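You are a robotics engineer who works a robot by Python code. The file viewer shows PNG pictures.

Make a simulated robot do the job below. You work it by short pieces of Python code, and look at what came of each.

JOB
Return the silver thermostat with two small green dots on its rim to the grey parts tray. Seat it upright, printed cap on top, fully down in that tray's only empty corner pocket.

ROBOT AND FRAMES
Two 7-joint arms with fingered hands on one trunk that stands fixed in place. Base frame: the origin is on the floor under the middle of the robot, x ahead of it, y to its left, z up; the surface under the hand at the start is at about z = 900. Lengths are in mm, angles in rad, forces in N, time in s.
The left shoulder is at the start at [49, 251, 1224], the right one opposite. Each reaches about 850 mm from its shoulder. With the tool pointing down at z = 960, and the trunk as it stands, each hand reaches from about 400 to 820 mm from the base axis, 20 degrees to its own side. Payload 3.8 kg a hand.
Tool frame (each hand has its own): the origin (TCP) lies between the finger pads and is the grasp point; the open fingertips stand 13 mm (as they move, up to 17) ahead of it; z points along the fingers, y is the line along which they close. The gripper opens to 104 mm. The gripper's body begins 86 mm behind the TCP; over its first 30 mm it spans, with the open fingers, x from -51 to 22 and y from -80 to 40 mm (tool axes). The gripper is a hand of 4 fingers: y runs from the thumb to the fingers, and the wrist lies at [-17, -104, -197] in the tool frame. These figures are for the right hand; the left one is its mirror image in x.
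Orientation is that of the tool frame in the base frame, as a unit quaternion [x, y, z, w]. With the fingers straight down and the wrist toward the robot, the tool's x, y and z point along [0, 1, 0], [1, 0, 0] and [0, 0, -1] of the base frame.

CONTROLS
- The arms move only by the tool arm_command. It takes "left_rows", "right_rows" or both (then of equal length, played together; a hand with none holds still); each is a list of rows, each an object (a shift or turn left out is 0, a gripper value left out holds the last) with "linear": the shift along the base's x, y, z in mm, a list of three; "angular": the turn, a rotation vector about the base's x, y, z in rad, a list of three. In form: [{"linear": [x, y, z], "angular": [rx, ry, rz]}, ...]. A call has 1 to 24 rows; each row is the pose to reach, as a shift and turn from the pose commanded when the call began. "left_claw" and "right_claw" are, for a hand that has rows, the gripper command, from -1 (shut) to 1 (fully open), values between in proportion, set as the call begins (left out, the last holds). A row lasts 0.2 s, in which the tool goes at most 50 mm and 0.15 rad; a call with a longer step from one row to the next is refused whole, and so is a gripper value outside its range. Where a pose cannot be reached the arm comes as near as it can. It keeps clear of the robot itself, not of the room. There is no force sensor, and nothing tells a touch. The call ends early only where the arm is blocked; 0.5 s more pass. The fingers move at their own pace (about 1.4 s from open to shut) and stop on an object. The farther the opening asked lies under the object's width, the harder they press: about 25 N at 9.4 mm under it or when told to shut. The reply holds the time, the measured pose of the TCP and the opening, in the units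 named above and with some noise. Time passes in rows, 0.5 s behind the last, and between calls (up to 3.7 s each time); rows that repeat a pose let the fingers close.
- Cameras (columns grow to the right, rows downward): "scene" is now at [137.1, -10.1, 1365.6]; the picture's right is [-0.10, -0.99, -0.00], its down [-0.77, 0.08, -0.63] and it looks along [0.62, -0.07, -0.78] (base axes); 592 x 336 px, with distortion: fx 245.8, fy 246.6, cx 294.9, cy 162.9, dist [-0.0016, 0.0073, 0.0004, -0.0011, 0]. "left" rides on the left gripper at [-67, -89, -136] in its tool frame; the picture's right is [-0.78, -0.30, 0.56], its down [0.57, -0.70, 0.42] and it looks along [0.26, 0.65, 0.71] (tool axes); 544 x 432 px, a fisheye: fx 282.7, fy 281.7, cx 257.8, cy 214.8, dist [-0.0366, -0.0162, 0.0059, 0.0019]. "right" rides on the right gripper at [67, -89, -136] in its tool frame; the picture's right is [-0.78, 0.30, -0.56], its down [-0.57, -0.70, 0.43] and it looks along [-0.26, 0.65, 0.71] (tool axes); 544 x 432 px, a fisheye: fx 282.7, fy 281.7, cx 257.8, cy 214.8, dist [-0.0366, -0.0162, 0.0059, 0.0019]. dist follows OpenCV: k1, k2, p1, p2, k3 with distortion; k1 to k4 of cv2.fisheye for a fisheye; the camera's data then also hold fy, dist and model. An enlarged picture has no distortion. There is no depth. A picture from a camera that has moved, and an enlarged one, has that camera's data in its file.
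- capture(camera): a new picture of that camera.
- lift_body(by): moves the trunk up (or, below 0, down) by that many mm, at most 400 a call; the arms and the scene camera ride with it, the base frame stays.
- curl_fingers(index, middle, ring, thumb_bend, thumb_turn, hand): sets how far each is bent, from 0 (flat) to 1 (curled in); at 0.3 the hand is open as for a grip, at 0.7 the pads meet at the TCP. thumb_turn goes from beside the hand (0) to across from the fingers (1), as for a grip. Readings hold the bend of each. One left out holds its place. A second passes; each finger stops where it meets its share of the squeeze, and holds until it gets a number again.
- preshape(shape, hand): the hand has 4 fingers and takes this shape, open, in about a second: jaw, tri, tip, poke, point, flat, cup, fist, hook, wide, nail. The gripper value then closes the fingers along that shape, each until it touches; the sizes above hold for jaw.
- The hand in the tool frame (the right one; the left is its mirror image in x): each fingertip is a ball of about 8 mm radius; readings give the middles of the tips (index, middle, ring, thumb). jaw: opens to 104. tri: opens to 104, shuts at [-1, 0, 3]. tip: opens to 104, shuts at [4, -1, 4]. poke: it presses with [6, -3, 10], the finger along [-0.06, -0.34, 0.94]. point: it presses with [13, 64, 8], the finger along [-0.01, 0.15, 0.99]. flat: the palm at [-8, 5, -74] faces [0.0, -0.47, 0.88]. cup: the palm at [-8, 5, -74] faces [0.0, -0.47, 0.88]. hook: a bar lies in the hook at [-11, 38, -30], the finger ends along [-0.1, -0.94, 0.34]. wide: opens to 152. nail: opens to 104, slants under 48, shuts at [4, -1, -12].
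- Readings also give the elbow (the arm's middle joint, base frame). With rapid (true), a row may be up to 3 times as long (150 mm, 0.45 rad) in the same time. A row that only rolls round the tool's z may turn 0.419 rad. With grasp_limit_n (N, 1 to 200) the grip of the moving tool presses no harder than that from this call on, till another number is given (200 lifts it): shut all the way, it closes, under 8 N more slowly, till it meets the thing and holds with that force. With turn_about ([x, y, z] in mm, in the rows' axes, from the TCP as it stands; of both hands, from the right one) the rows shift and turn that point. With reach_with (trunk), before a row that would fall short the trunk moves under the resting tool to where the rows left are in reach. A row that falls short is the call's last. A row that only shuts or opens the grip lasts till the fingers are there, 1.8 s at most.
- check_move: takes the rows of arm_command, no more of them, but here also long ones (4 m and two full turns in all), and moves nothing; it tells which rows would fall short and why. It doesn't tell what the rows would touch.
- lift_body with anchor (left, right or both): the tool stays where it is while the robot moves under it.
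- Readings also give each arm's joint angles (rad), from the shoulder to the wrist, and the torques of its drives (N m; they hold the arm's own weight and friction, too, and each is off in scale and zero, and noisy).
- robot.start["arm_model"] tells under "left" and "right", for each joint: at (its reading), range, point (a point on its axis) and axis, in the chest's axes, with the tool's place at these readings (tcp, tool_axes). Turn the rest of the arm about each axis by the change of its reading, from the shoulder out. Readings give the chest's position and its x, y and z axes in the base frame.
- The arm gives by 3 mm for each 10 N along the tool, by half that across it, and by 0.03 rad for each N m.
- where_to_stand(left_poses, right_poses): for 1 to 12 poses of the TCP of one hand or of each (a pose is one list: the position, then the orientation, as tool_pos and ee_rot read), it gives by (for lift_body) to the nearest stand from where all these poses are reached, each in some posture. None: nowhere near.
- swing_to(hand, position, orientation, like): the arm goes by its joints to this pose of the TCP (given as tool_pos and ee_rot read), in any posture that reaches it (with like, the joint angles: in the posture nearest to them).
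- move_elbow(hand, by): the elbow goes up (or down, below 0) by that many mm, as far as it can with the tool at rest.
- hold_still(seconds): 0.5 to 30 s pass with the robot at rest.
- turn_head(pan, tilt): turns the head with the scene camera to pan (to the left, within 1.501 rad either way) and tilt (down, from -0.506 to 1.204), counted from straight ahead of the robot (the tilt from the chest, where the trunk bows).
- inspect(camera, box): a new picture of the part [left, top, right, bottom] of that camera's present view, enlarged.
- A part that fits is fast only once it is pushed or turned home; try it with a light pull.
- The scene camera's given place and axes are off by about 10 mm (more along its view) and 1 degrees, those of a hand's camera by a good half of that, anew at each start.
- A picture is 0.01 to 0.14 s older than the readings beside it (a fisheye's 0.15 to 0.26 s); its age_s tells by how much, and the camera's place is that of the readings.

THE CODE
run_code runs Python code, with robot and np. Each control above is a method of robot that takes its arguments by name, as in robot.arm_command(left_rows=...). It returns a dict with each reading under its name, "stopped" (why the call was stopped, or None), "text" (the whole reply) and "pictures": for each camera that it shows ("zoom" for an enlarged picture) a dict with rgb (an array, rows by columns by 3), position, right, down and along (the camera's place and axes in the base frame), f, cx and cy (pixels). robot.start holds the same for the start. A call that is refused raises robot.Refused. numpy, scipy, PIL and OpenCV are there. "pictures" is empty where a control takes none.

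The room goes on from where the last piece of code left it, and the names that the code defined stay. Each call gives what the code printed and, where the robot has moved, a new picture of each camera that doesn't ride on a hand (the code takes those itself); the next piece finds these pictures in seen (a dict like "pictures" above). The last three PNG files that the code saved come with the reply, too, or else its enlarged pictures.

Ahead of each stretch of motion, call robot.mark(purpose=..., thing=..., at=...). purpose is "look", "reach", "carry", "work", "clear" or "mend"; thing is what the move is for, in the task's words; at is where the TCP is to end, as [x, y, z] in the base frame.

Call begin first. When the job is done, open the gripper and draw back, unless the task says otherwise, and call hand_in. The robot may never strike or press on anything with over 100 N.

Request:
begin()

```text
The code runs in /workdir/runs/start0.
time: 0.0
left_tool_pos: [607.7, 118.8, 1115.1]
left_ee_rot: [0.706, 0.708, -0.001, -0.001]
left_gripper_width: 103.5
left_shape: jaw
left_bend: [0.3, 0.3, 0.3, 0.3, 0.98]
left_fingertips: [[-11.7, 58.6, 3.5], [10.7, 60.4, 3.9], [35.4, 59.5, 0.0], [0.0, -60.0, 1.3]]
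left_joint angles: [1.166, 0.124, -0.501, 1.609, 0.33, -1.934, 0.541]
left_joint torques: [15.7, -0.4, 3.78, 3.54, -0.36, 0.77, -0.04]
left_elbow: [346.0, 276.3, 1098.9]
right_tool_pos: [486.3, -315.4, 1160.7]
right_ee_rot: [0.706, 0.708, 0.0, 0.0]
right_gripper_width: 103.7
right_shape: jaw
right_bend: [0.3, 0.3, 0.3, 0.3, 0.98]
right_fingertips: [[12.1, 58.9, 3.0], [-10.1, 60.6, 3.4], [-35.2, 58.9, 0.2], [0.1, -60.0, 0.6]]
right_joint angles: [1.147, 0.888, -0.415, 2.082, 1.058, -1.937, 0.7]
right_joint torques: [11.5, 5.01, 3.54, -0.1, -0.61, 0.69, -0.02]
right_elbow: [248.0, -493.7, 1144.5]
trunk travel left (down, up): [-375.0, 381.0]
chest position: [33.3, -1.2, 1223.5]
chest axes: [[0.9968, 0.0005, -0.0801], [-0.0004, 1.0, 0.0008], [0.0801, -0.0008, 0.9968]]
head pan, tilt: [-0.105, 0.89]
at 0 s; pictures: scene
```

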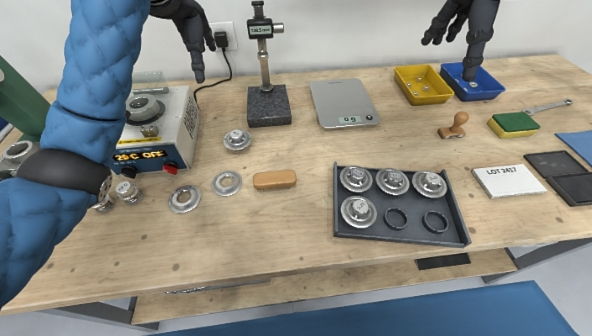

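```python
from PIL import Image
import json
print(robot.start.keys())
p=robot.start['pictures']['scene']
print({k:v for k,v in p.items() if k!='rgb'})
def save(pic,name,scale=1):
    im=Image.fromarray(pic['rgb'])
    if scale!=1: im=im.resize((int(im.width*scale),int(im.height*scale)),Image.LANCZOS)
    im.save(name)
z1=robot.inspect(camera='scene',box=[320,150,480,250])['pictures']['zoom']
z2=robot.inspect(camera='scene',box=[80,150,260,230])['pictures']['zoom']
z3=robot.inspect(camera='scene',box=[200,110,280,170])['pictures']['zoom']
print(z1['rgb'].shape, {k:v for k,v in z1.items() if k!='rgb'})
save(z1,'z1.png');save(z2,'z2.png');save(z3,'z3.png')
```

```text
dict_keys(['stopped', 'text', 'time', 'left_tool_pos', 'left_ee_rot', 'left_gripper_width', 'left_shape', 'left_bend', 'left_fingertips', 'left_joint angles', 'left_joint torques', 'left_elbow', 'right_tool_pos', 'right_ee_rot', 'right_gripper_width', 'right_shape', 'right_bend', 'right_fingertips', 'right_joint angles', 'right_joint torques', 'right_elbow', 'trunk travel left (down, up)', 'chest position', 'chest axes', 'head pan, tilt', 'pictures', 'arm_model'])
{'position': array([ 137.1,  -10.1, 1365.6]), 'right': array([-1.050e-01, -9.945e-01, -5.000e-04]), 'down': array([-0.7748,  0.0821, -0.6269]), 'along': array([ 0.6235, -0.0655, -0.7791]), 'f': 245.8, 'cx': 294.9, 'cy': 162.9, 'fy': 246.6, 'dist': array([-0.0016,  0.0073,  0.0004, -0.0011,  0.    ]), 'model': 'radial', 'age_s': 0.027}
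(335, 592, 3) {'position': array([ 137.1,  -10.1, 1365.6]), 'right': array([-1.050e-01, -9.945e-01, -5.000e-04]), 'down': array([-0.7748,  0.0821, -0.6269]), 'along': array([ 0.6235, -0.0655, -0.7791]), 'f': 824.4, 'cx': -57.0, 'cy': 43.2, 'age_s': 0.027}
at 0 s; pictures: z1.png, z2.png, z3.png
```

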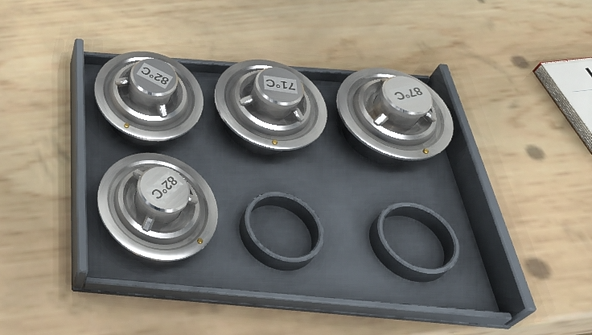

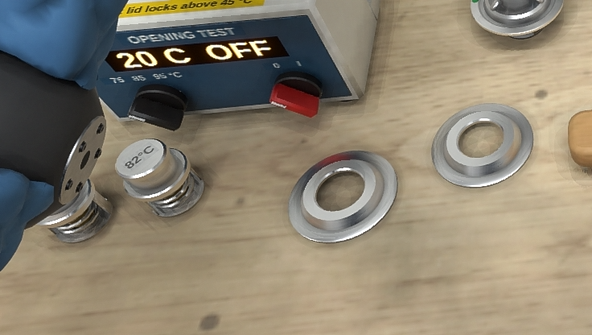

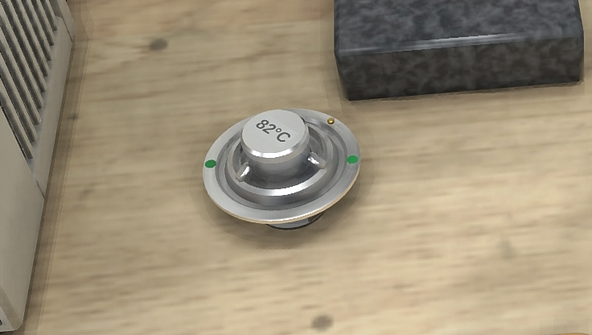

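```python
import cv2
def ray(pic,u,v):
    f=pic['f']; fy=pic.get('fy',f)
    K=np.array([[f,0,pic['cx']],[0,fy,pic['cy']],[0,0,1.]])
    if 'dist' in pic and pic.get('dist') is not None:
        pts=np.array([[[u,v]]],float)
        if pic['model']=='radial': x,y=cv2.undistortPoints(pts,K,np.array(pic['dist'],float))[0,0]
        else: x,y=cv2.fisheye.undistortPoints(pts,K,np.array(pic['dist'],float).reshape(4,1))[0,0]
    else: x,y=(u-pic['cx'])/f,(v-pic['cy'])/fy
    d=np.array(pic['right'])*x+np.array(pic['down'])*y+np.array(pic['along'])
    return np.array(pic['position'],float),d/np.linalg.norm(d)
def atz(pic,u,v,z):
    o,d=ray(pic,u,v); return o+d*(z-o[2])/d[2]
def proj(pic,P):
    P=np.atleast_2d(np.array(P,float))-np.array(pic['position'])
    c=np.stack([P@np.array(pic['right']),P@np.array(pic['down']),P@np.array(pic['along'])],1)
    f=pic['f']; fy=pic.get('fy',f)
    K=np.array([[f,0,pic['cx']],[0,fy,pic['cy']],[0,0,1.]])
    if 'dist' in pic and pic.get('dist') is not None:
        if pic['model']=='radial': return cv2.projectPoints(c,np.zeros(3),np.zeros(3),K,np.array(pic['dist'],float))[0][:,0]
        return cv2.fisheye.projectPoints(c[:,None,:],np.zeros(3),np.zeros(3),K,np.array(pic['dist'],float).reshape(4,1))[0][:,0]
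    return np.stack([c[:,0]/c[:,2]*f+pic['cx'],c[:,1]/c[:,2]*fy+pic['cy']],1)
for z in (900,920,930):
    print(z,atz(z3,210,163,z),atz(z3,352,159,z),atz(z1,414,240,z),atz(z1,283,228,z))
L0=robot.capture(camera='left')['pictures']['left']
R0=robot.capture(camera='right')['pictures']['right']
print({k:v for k,v in L0.items() if k!='rgb'})
save(L0,'L0.png',2);save(R0,'R0.png',2)
z4=robot.inspect(camera='scene',box=[90,60,210,180])['pictures']['zoom'];save(z4,'z4.png')
print(robot.start['arm_model'])
```

```text
900 [608.61472937 126.43241122 900.        ] [604.20471003  59.95918251 900.        ] [ 326.81603016 -317.85605398  900.        ] [ 342.86869212 -241.54954041  900.        ]
920 [588.36066024 120.56761693 920.        ] [584.14007472  56.94976745 920.        ] [ 318.66671615 -304.63629221  920.        ] [ 334.02983078 -231.60754985  920.        ]
930 [578.23362567 117.63521978 930.        ] [574.10775706  55.44505993 930.        ] [ 314.59205915 -298.02641132  930.        ] [ 329.61040011 -226.63655456  930.        ]
{'position': array([ 519.5,   52.4, 1249.8]), 'right': array([-0.2967, -0.7759, -0.5566]), 'down': array([-0.7006,  0.573 , -0.4253]), 'along': array([ 0.6489,  0.2638, -0.7137]), 'f': 282.7, 'cx': 257.8, 'cy': 214.8, 'fy': 281.7, 'dist': array([-0.0366, -0.0162,  0.0059,  0.0019]), 'model': 'fisheye', 'age_s': 0.194}
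{'left': {'at': [1.1664, 0.12409, -0.50143, 1.60902, 0.33039, -1.934, 0.54123], 'range': [[-1.15192, 2.96706], [-0.40143, 2.56563], [-2.56563, 2.56563], [0.03491, 2.51327], [-2.86234, 2.86234], [-2.00713, 2.00713], [-3.00197, 3.00197]], 'point': [[15.6, 182.7, 0.5], [15.6, 251.7, 0.4], [103.9, 263.6, -37.0], [321.9, 277.4, -101.2], [383.8, 234.7, -35.7], [456.9, 137.5, 126.0], [493.6, 137.4, 84.9]], 'axis': [[-0.0001, -1.0, 0.0008], [0.3901, 0.0008, 0.9208], [-0.9137, -0.1234, 0.3872], [-0.0876, -0.8706, -0.4841], [-0.3616, 0.4807, -0.7989], [-0.384, -0.8576, -0.3422], [-0.6657, 0.0003, 0.7462]], 'slides': [False, False, False, False, False, False, False], 'tcp': [577.3, 120.6, -61.3], 'tool_axes': [[-0.0005, 1.0, -0.0009], [0.9966, 0.0006, 0.0826], [0.0826, -0.0009, -0.9966]]}, 'right': {'at': [1.14633, 0.88872, -0.41574, 2.08218, 1.05749, -1.93732, 0.70005], 'range': [[-1.15192, 2.96706], [-0.40143, 2.56563], [-2.56563, 2.56563], [0.03491, 2.51327], [-2.86234, 2.86234], [-2.00713, 2.00713], [-3.00197, 3.00197]], 'point': [[15.5, -180.6, 0.8], [15.5, -249.6, 0.8], [71.2, -324.7, -24.0], [220.6, -492.4, -61.1], [272.9, -451.4, 13.2], [332.4, -329.4, 163.3], [369.0, -329.4, 122.3]], 'axis': [[-0.0001, -1.0, 0.0008], [-0.4086, -0.0007, -0.9127], [0.5754, -0.7765, -0.2569], [-0.4831, -0.5762, 0.6592], [0.2939, 0.6026, 0.742], [0.4813, -0.764, 0.4298], [0.6656, -0.0005, -0.7463]], 'slides': [False, False, False, False, False, False, False], 'tcp': [452.7, -312.8, -24.0], 'tool_axes': [[-0.0007, 1.0, -0.0013], [0.9966, 0.0008, 0.0825], [0.0825, -0.0012, -0.9966]]}}
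at 0 s; pictures: L0.png, R0.png, z4.png
```

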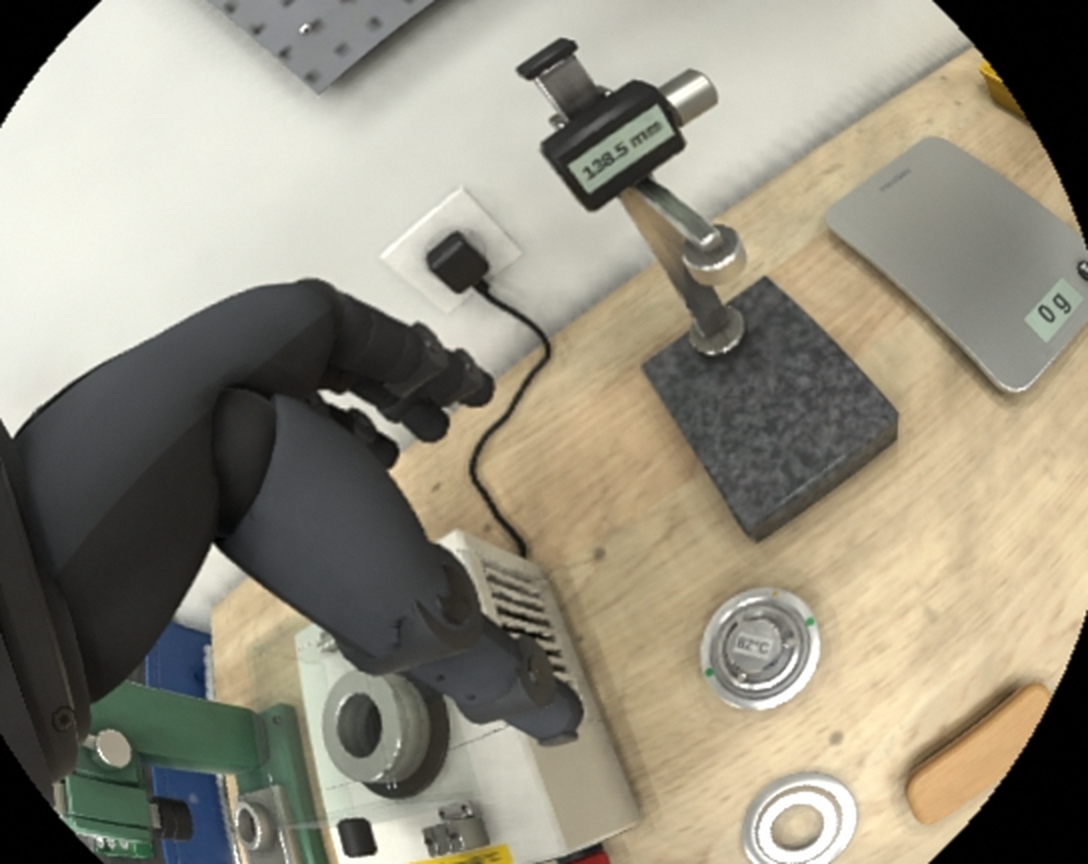

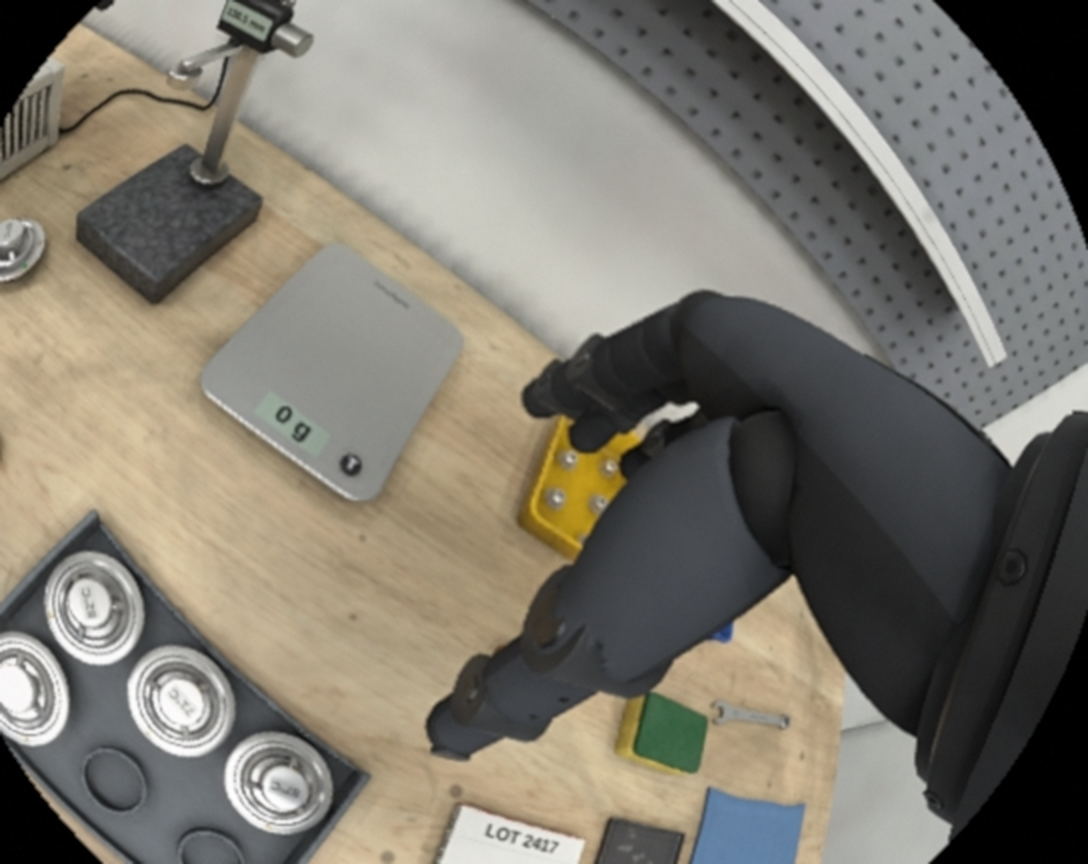

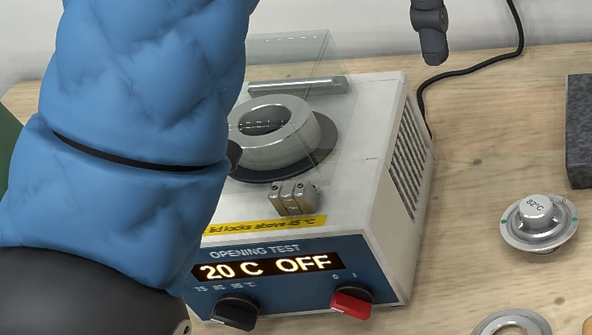

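```python
zl=robot.inspect(camera='left',box=[335,288,425,360])['pictures']['zoom'];save(zl,'zl.png',2)
zr=robot.inspect(camera='right',box=[0,90,60,160])['pictures']['zoom'];save(zr,'zr.png',2)
zs=robot.inspect(camera='scene',box=[212,124,262,156])['pictures']['zoom'];save(zs,'zs.png',2)
for z in (zl,zr,zs): print(z['rgb'].shape,{k:v for k,v in z.items() if k!='rgb'})
```

```text
(544, 544, 3) {'position': array([ 519.5,   52.4, 1249.8]), 'right': array([-0.2967, -0.7759, -0.5566]), 'down': array([-0.7006,  0.573 , -0.4253]), 'along': array([ 0.6489,  0.2638, -0.7137]), 'f': 1088.2, 'cx': -314.0, 'cy': -251.2, 'age_s': 0.194}
(544, 544, 3) {'position': array([ 398. , -248.5, 1297.7]), 'right': array([ 0.2976, -0.7755,  0.5568]), 'down': array([-0.7003, -0.5737, -0.4248]), 'along': array([ 0.6488, -0.2635, -0.7139]), 'f': 726.2, 'cx': 1187.8, 'cy': 649.9, 'age_s': 0.255}
(335, 592, 3) {'position': array([ 137.1,  -10.1, 1365.6]), 'right': array([-1.050e-01, -9.945e-01, -5.000e-04]), 'down': array([-0.7748,  0.0821, -0.6269]), 'along': array([ 0.6235, -0.0655, -0.7791]), 'f': 2574.7, 'cx': 901.9, 'cy': 406.5, 'age_s': 0.027}
at 0 s; pictures: zl.png, zr.png, zs.png
```

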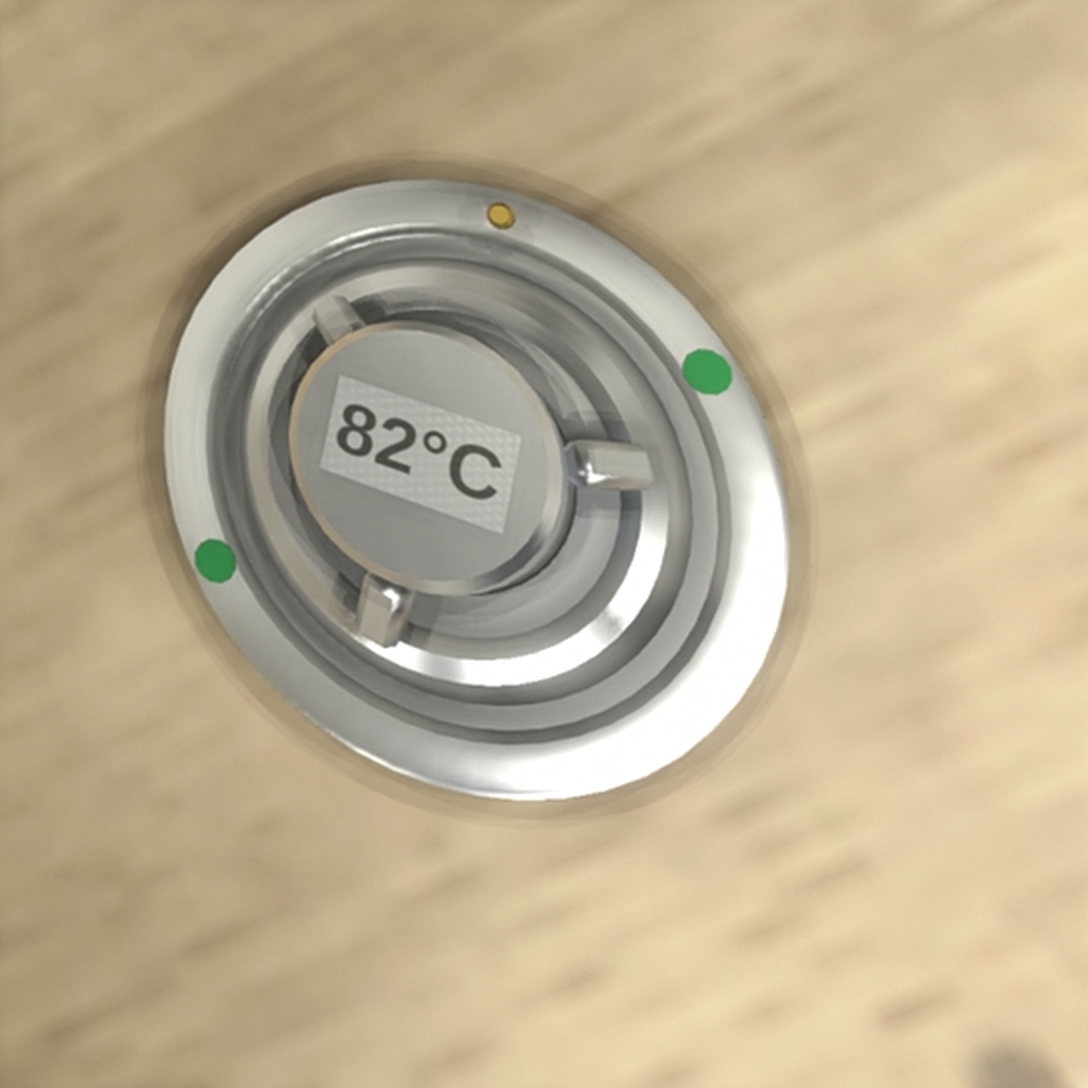

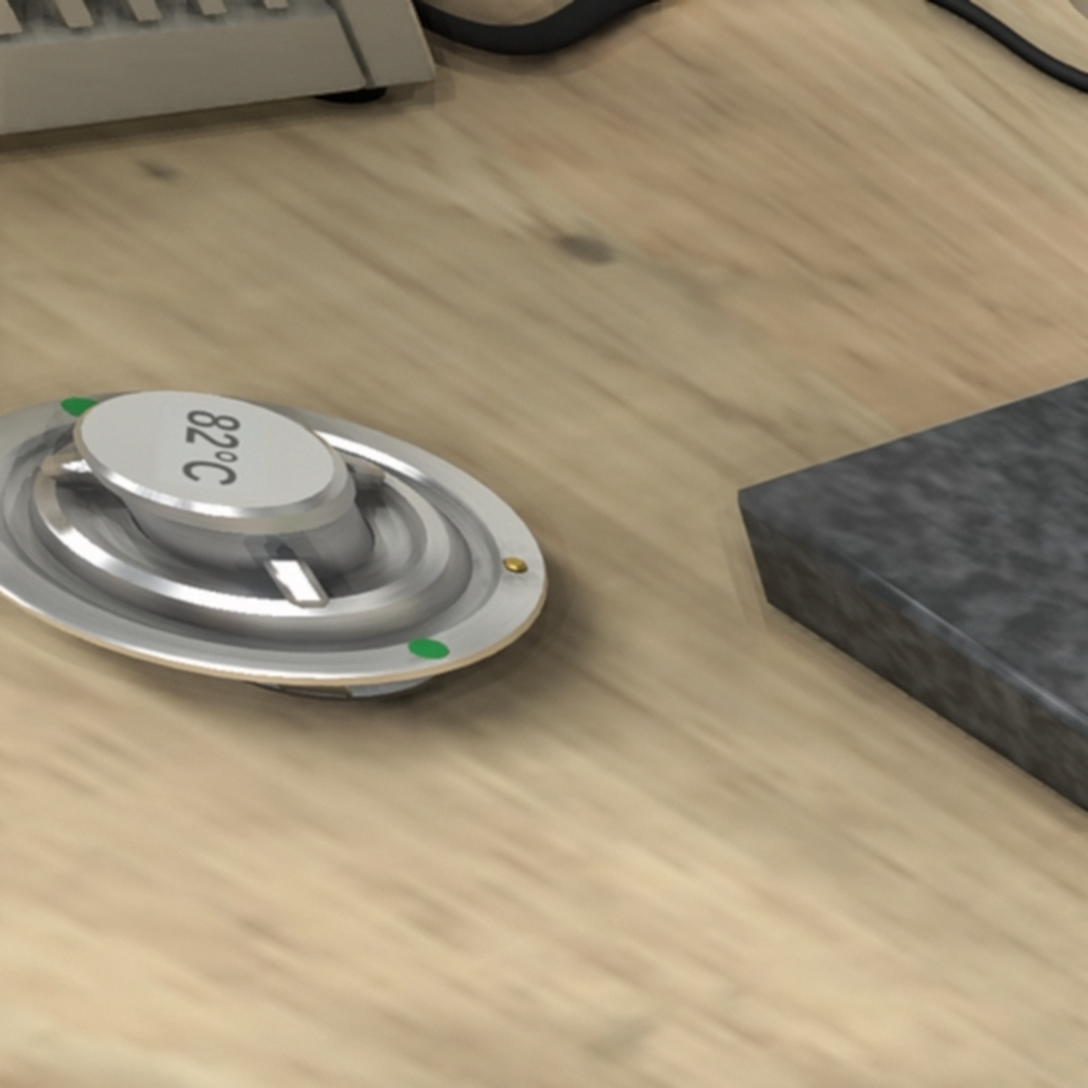

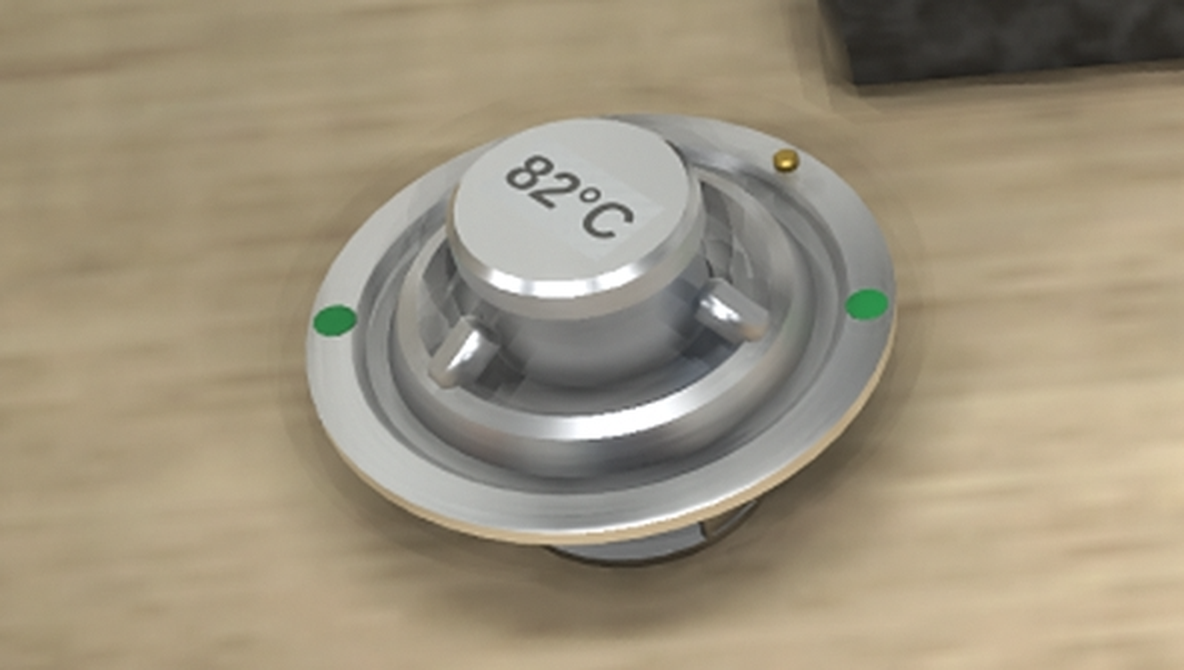

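```python
def h(u,v,s=2): return ((u+.5)/s-.5,(v+.5)/s-.5)
def tri(obs):
    A=np.zeros((3,3));b=np.zeros(3);rs=[]
    for pic,(u,v) in obs:
        o,d=ray(pic,u,v);M=np.eye(3)-np.outer(d,d);A+=M;b+=M@o;rs.append((o,M))
    P=np.linalg.solve(A,b)
    return P.round(1),[round(float(np.linalg.norm(M@(P-o))),1) for o,M in rs]
feat={'gL':[(215,560),(78,406),(335,320)],'gR':[(707,371),(428,649),(866,304)],'pin':[(500,215),(515,565),(786,160)],'deg':[(435,443),(228,455),(590,196)],
'blk':[None,(769,601),(857,86)]}
for k,v in feat.items():
    obs=[(p,h(*x)) for p,x in zip((zl,zr,zs),v) if x]
    print(k,tri(obs))
    if len(obs)==3: print('   LR',tri(obs[:2]),'LS',tri(obs[::2]),'RS',tri(obs[1:]))
t1=robot.inspect(camera='scene',box=[375,195,475,255])['pictures']['zoom'];save(t1,'t1.png',2)
t2=robot.inspect(camera='right',box=[0,340,150,432])['pictures']['zoom'];save(t2,'t2.png',2)
t3=robot.inspect(camera='scene',box=[330,160,430,240])['pictures']['zoom'];save(t3,'t3.png',2)
```

```text
gL (array([571.4, 117.7, 931.4]), [3.3, 5.8, 3.9])
   LR (array([572.9, 123.7, 920.2]), [2.5, 2.5]) LS (array([572.8, 117.7, 935.4]), [1.9, 1.9]) RS (array([566.6, 112.9, 936.3]), [4.0, 4.0])
gR (array([566.8,  54.9, 930.7]), [2.4, 5.9, 4.7])
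   LR (array([567.4,  57.9, 920.7]), [2.1, 2.1]) LS (array([567.2,  55.6, 936.6]), [1.4, 1.4]) RS (array([563.2,  51.7, 935. ]), [4.8, 4.8])
pin (array([592. ,  64.6, 931.2]), [2.2, 5.7, 4.3])
   LR (array([593.2,  67.7, 921.8]), [2.3, 2.3]) LS (array([592.1,  65.1, 936.9]), [1.2, 1.2]) RS (array([588.2,  61.5, 935.1]), [4.6, 4.6])
deg (array([569.6,  84.3, 949.6]), [2.6, 5.2, 4.0])
   LR (array([570.6,  88.4, 940.2]), [1.9, 1.9]) LS (array([570.2,  84.6, 954.3]), [1.6, 1.6]) RS (array([566. ,  80.7, 953.5]), [4.0, 4.0])
blk (array([629.7,  57.5, 908. ]), [4.5, 4.5])
at 0 s; pictures: t1.png, t2.png, t3.png
```

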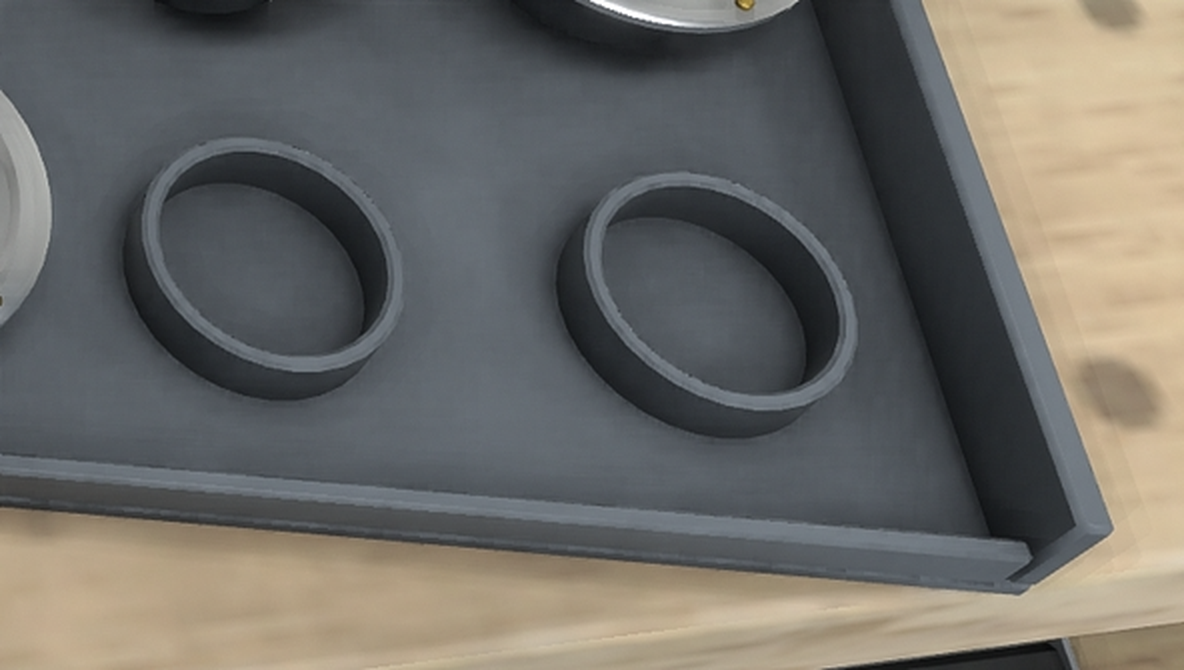

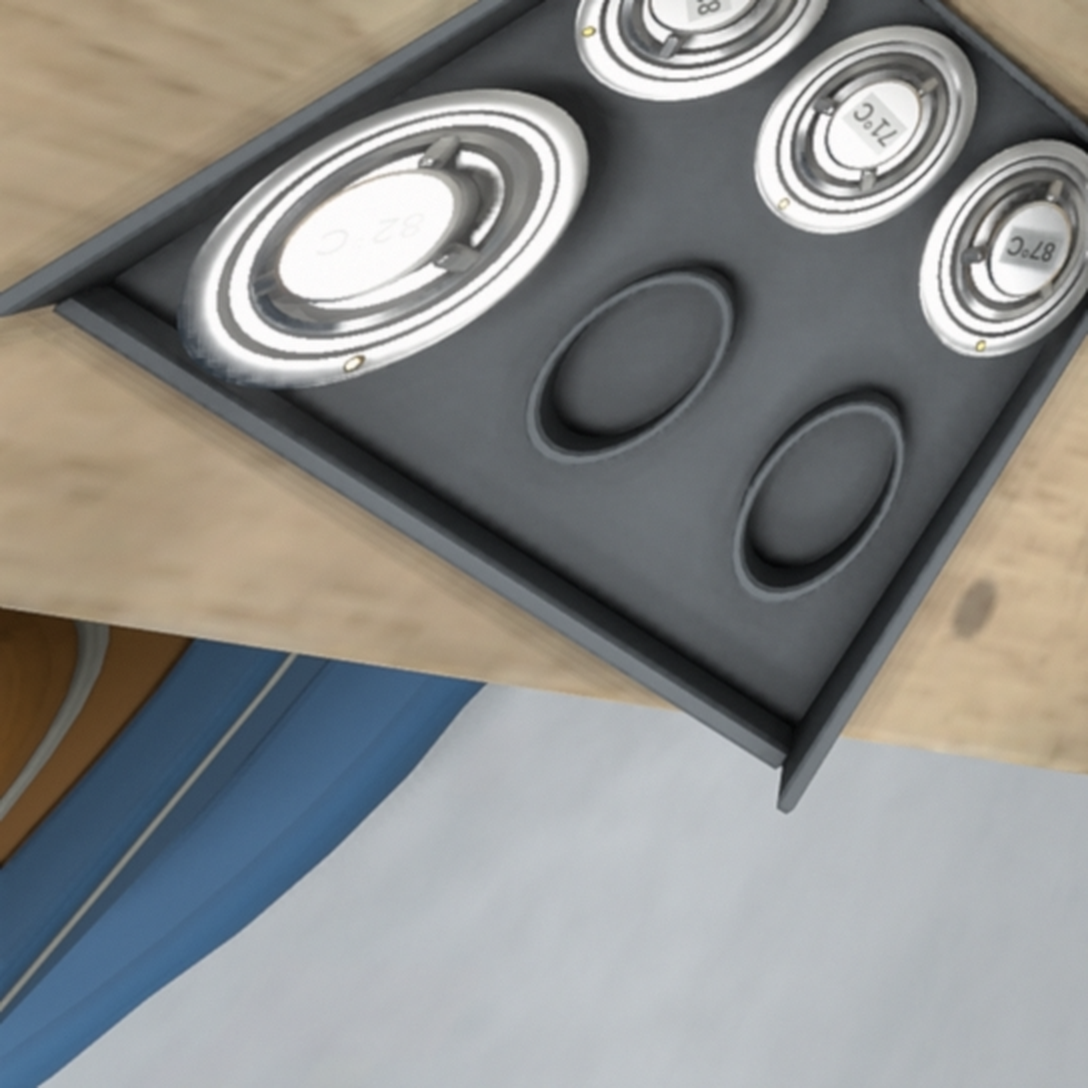

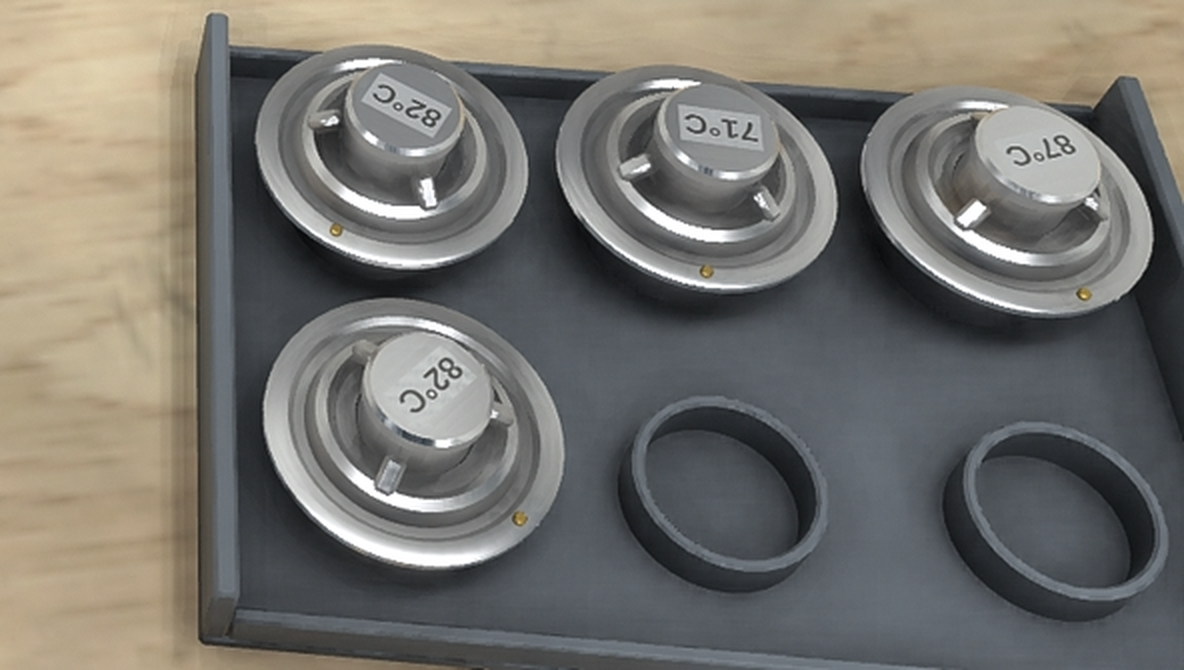

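```python
from scipy.spatial.transform import Rotation as Rot
from PIL import ImageDraw
S=robot.start
def tips(st,hand):
    R=Rot.from_quat(st[hand+'_ee_rot']);return np.array(st[hand+'_tool_pos'])+R.apply(np.array(st[hand+'_fingertips']))
def sphere_outline(pic,C,r,n=60):
    o=np.array(pic['position']);d=C-o;D=np.linalg.norm(d);d/=D
    a=np.cross(d,[0.3,0.5,0.8]);a/=np.linalg.norm(a);b=np.cross(d,a)
    t=np.linspace(0,2*np.pi,n)
    rr=r*np.sqrt(1-(r/D)**2);cc=C-d*r*r/D
    return proj(pic,cc+rr*(np.outer(np.cos(t),a)+np.outer(np.sin(t),b)))
def overlay(pic,curves,s=2,gamma=1.0,col=(255,0,0)):
    a=(255*(pic['rgb']/255.)**gamma).astype(np.uint8)
    im=Image.fromarray(a);im=im.resize((int(im.width*s),int(im.height*s)),Image.LANCZOS);dr=ImageDraw.Draw(im)
    for c in curves:
        c=(np.array(c)+.5)*s-.5
        for q in c: dr.ellipse([q[0]-1,q[1]-1,q[0]+1,q[1]+1],fill=col)
    return im
fR=robot.inspect(camera='right',box=[195,165,345,395])['pictures']['zoom']
fs1=robot.inspect(camera='scene',box=[410,10,500,90])['pictures']['zoom']
fs2=robot.inspect(camera='scene',box=[160,15,240,95])['pictures']['zoom']
overlay(fR,[sphere_outline(fR,c,8) for c in tips(S,'right')],gamma=.6).save('a.png')
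overlay(fs1,[sphere_outline(fs1,c,8,30) for c in tips(S,'right')],gamma=.6).save('b.png')
overlay(fs2,[sphere_outline(fs2,c,8,30) for c in tips(S,'left')],gamma=.6).save('c.png')
def qd(yaw): return (Rot.from_euler('z',yaw,degrees=True)*Rot.from_matrix(np.array([[0,1,0],[1,0,0],[0,0,-1.]]).T))
def row_to(st,hand,P,R):
    return {'linear':(np.array(P)-np.array(st[hand+'_tool_pos'])).tolist(),'angular':(R*Rot.from_quat(st[hand+'_ee_rot']).inv()).as_rotvec().tolist()}
print(robot.check_move(left_rows=[row_to(S,'left',[569,86,945],qd(0)),row_to(S,'left',[560,80,1020],qd(0)),row_to(S,'left',[320,-305,1020],qd(-60)),row_to(S,'left',[320,-305,950],qd(-60))])['text'])
lr=row_to(S,'left',[540,300,1130],qd(0))
print(robot.check_move(left_rows=[lr]*5,right_rows=[row_to(S,'right',[560,80,1020],qd(25)),row_to(S,'right',[569,86,945],qd(25)),row_to(S,'right',[560,80,1020],qd(25)),row_to(S,'right',[320,-305,1020],qd(0)),row_to(S,'right',[320,-305,950],qd(0))])['text'])
```

```text
left hand would fall short: row 3, 4 (row 3: joint 2 at its end (1 is at the shoulder); short by 5.0 mm and 0.017 rad; no clear posture reaches the last pose from here; it does with the tool turned by [-0.07, -0.244, 0.0] rad about the base axes; with reach_with the robot looks for a place from which the rows are in reach)
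left fingertips at the last pose, as now bent (base frame): [[338.0, -361.0, 948.0], [358.0, -351.0, 947.0], [379.0, -339.0, 951.0], [289.0, -252.0, 949.0]]
right hand would fall short: row 4, 5 (row 4: joint 4 at its end (1 is at the shoulder); short by 145.0 mm and 0.14 rad; the last pose is in reach with the trunk moved by 100.0 mm; with reach_with the robot looks for a place from which the rows are in reach)
left fingertips at the last pose, as now bent (base frame): [[598.0, 289.0, 1128.0], [599.0, 312.0, 1127.0], [599.0, 336.0, 1131.0], [479.0, 301.0, 1129.0]]
right fingertips at the last pose, as now bent (base frame): [[378.0, -291.0, 949.0], [379.0, -314.0, 948.0], [378.0, -338.0, 952.0], [259.0, -303.0, 951.0]]
at 0 s; pictures: scene, a.png, b.png, c.png
```

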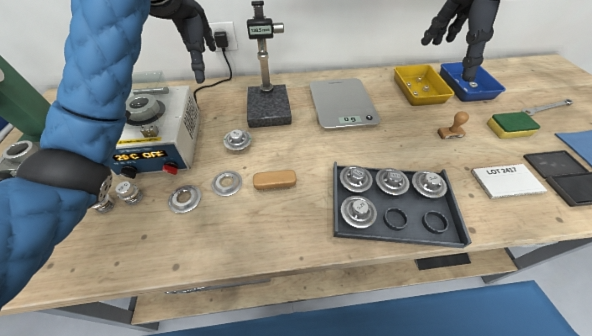

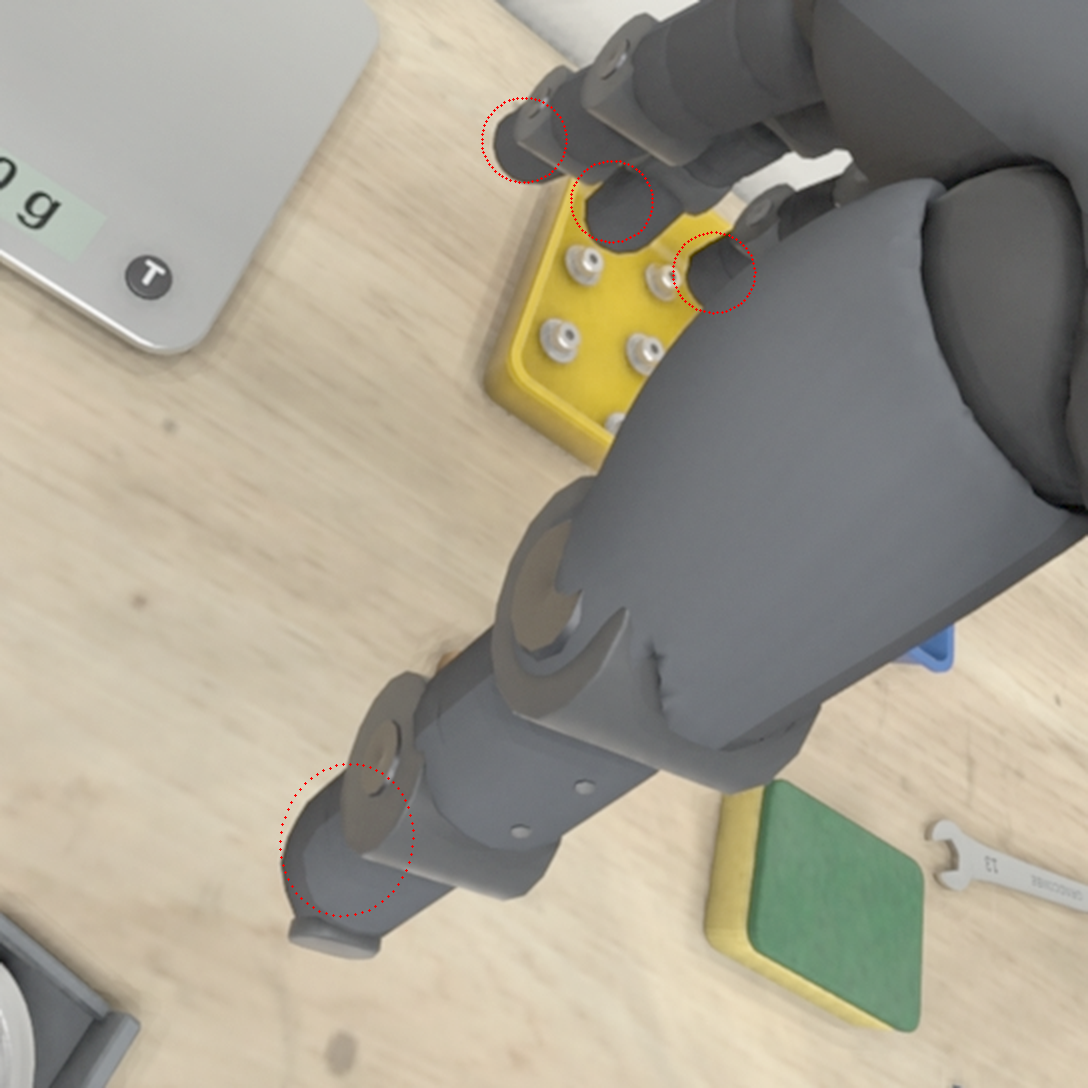

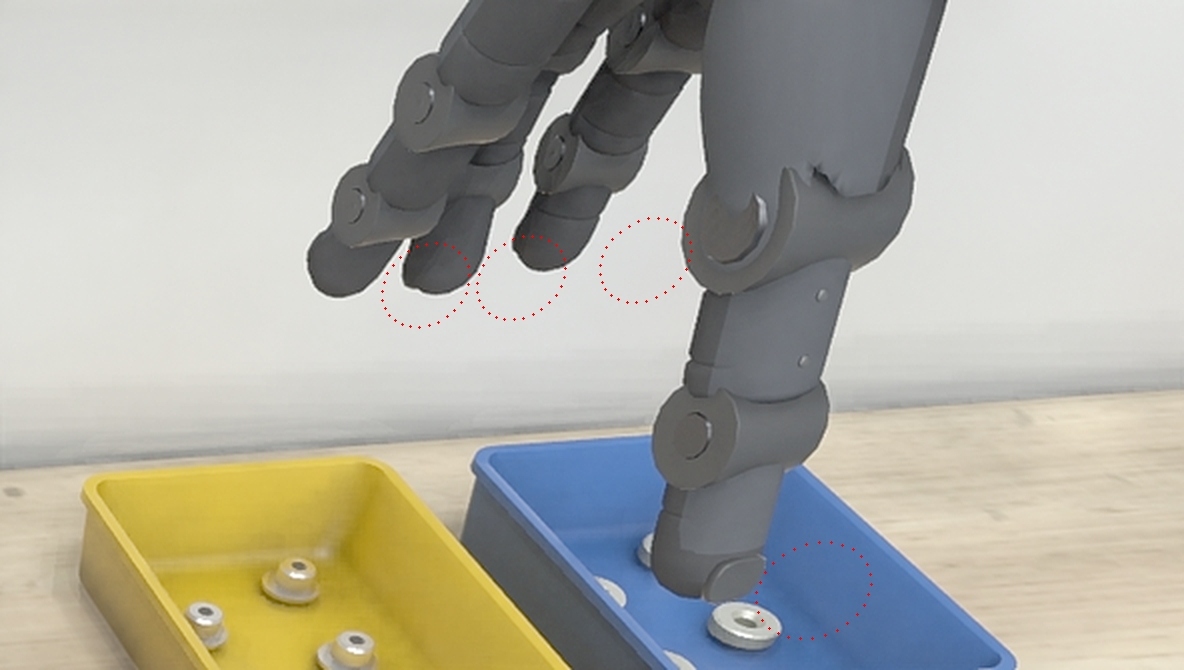

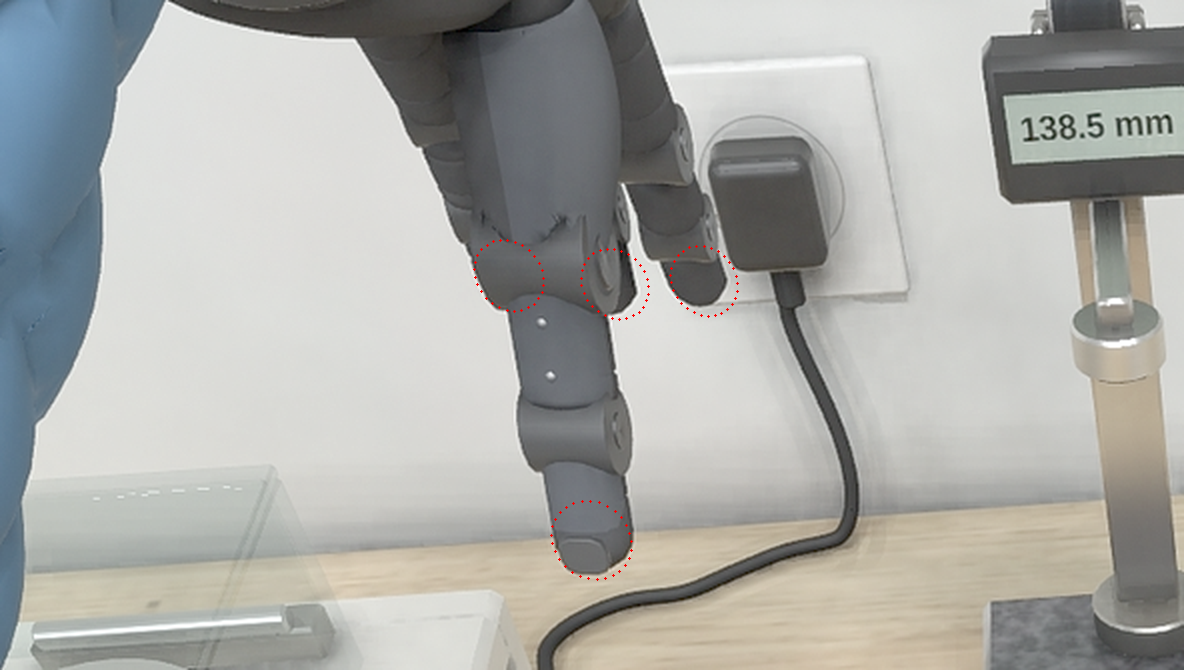

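```python
def tiles(cam,boxes): return [robot.inspect(camera=cam,box=b)['pictures']['zoom'] for b in boxes]
TS=tiles('scene',[[x,y,x+150,y+85] for x in (130,250,370,442) for y in (60,125,190)])
TL=tiles('left',[[x,y,x+130,y+130] for x in (220,320,410) for y in (40,130,220,300)])
TR=tiles('right',[[x,y,x+130,y+130] for x in (0,100,200,300) for y in (20,120,220,300)])
def ortho(pics,z,x0=250,x1=850,y0=-600,y1=250,res=0.5):
    xs=np.arange(x1,x0,-res);ys=np.arange(y1,y0,-res)
    Y,X=np.meshgrid(ys,xs);P=np.stack([X.ravel(),Y.ravel(),np.full(X.size,z)],1)
    out=np.zeros(X.shape+(3,),np.uint8);best=np.full(X.shape,-1.)
    for p in pics:
        uv=proj(p,P).reshape(X.shape+(2,)).astype(np.float32);H,W=p['rgb'].shape[:2]
        m=np.minimum(np.minimum(uv[...,0],W-1-uv[...,0]),np.minimum(uv[...,1],H-1-uv[...,1]))
        m[((P-p['position'])@p['along']).reshape(X.shape)<=0]=-5
        sel=(m>best)&(m>0)
        w=cv2.remap(p['rgb'],uv[...,0],uv[...,1],cv2.INTER_LINEAR);out[sel]=w[sel];best[sel]=m[sel]
    return out
oS=ortho(TS,900);oL=ortho(TL,900);oR=ortho(TR,900)
for o,n in ((oS,'a'),(oL,'b'),(oR,'c')): Image.fromarray(o).save(n+'.png')
```

```text
at 0 s; pictures: a.png, b.png, c.png
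```

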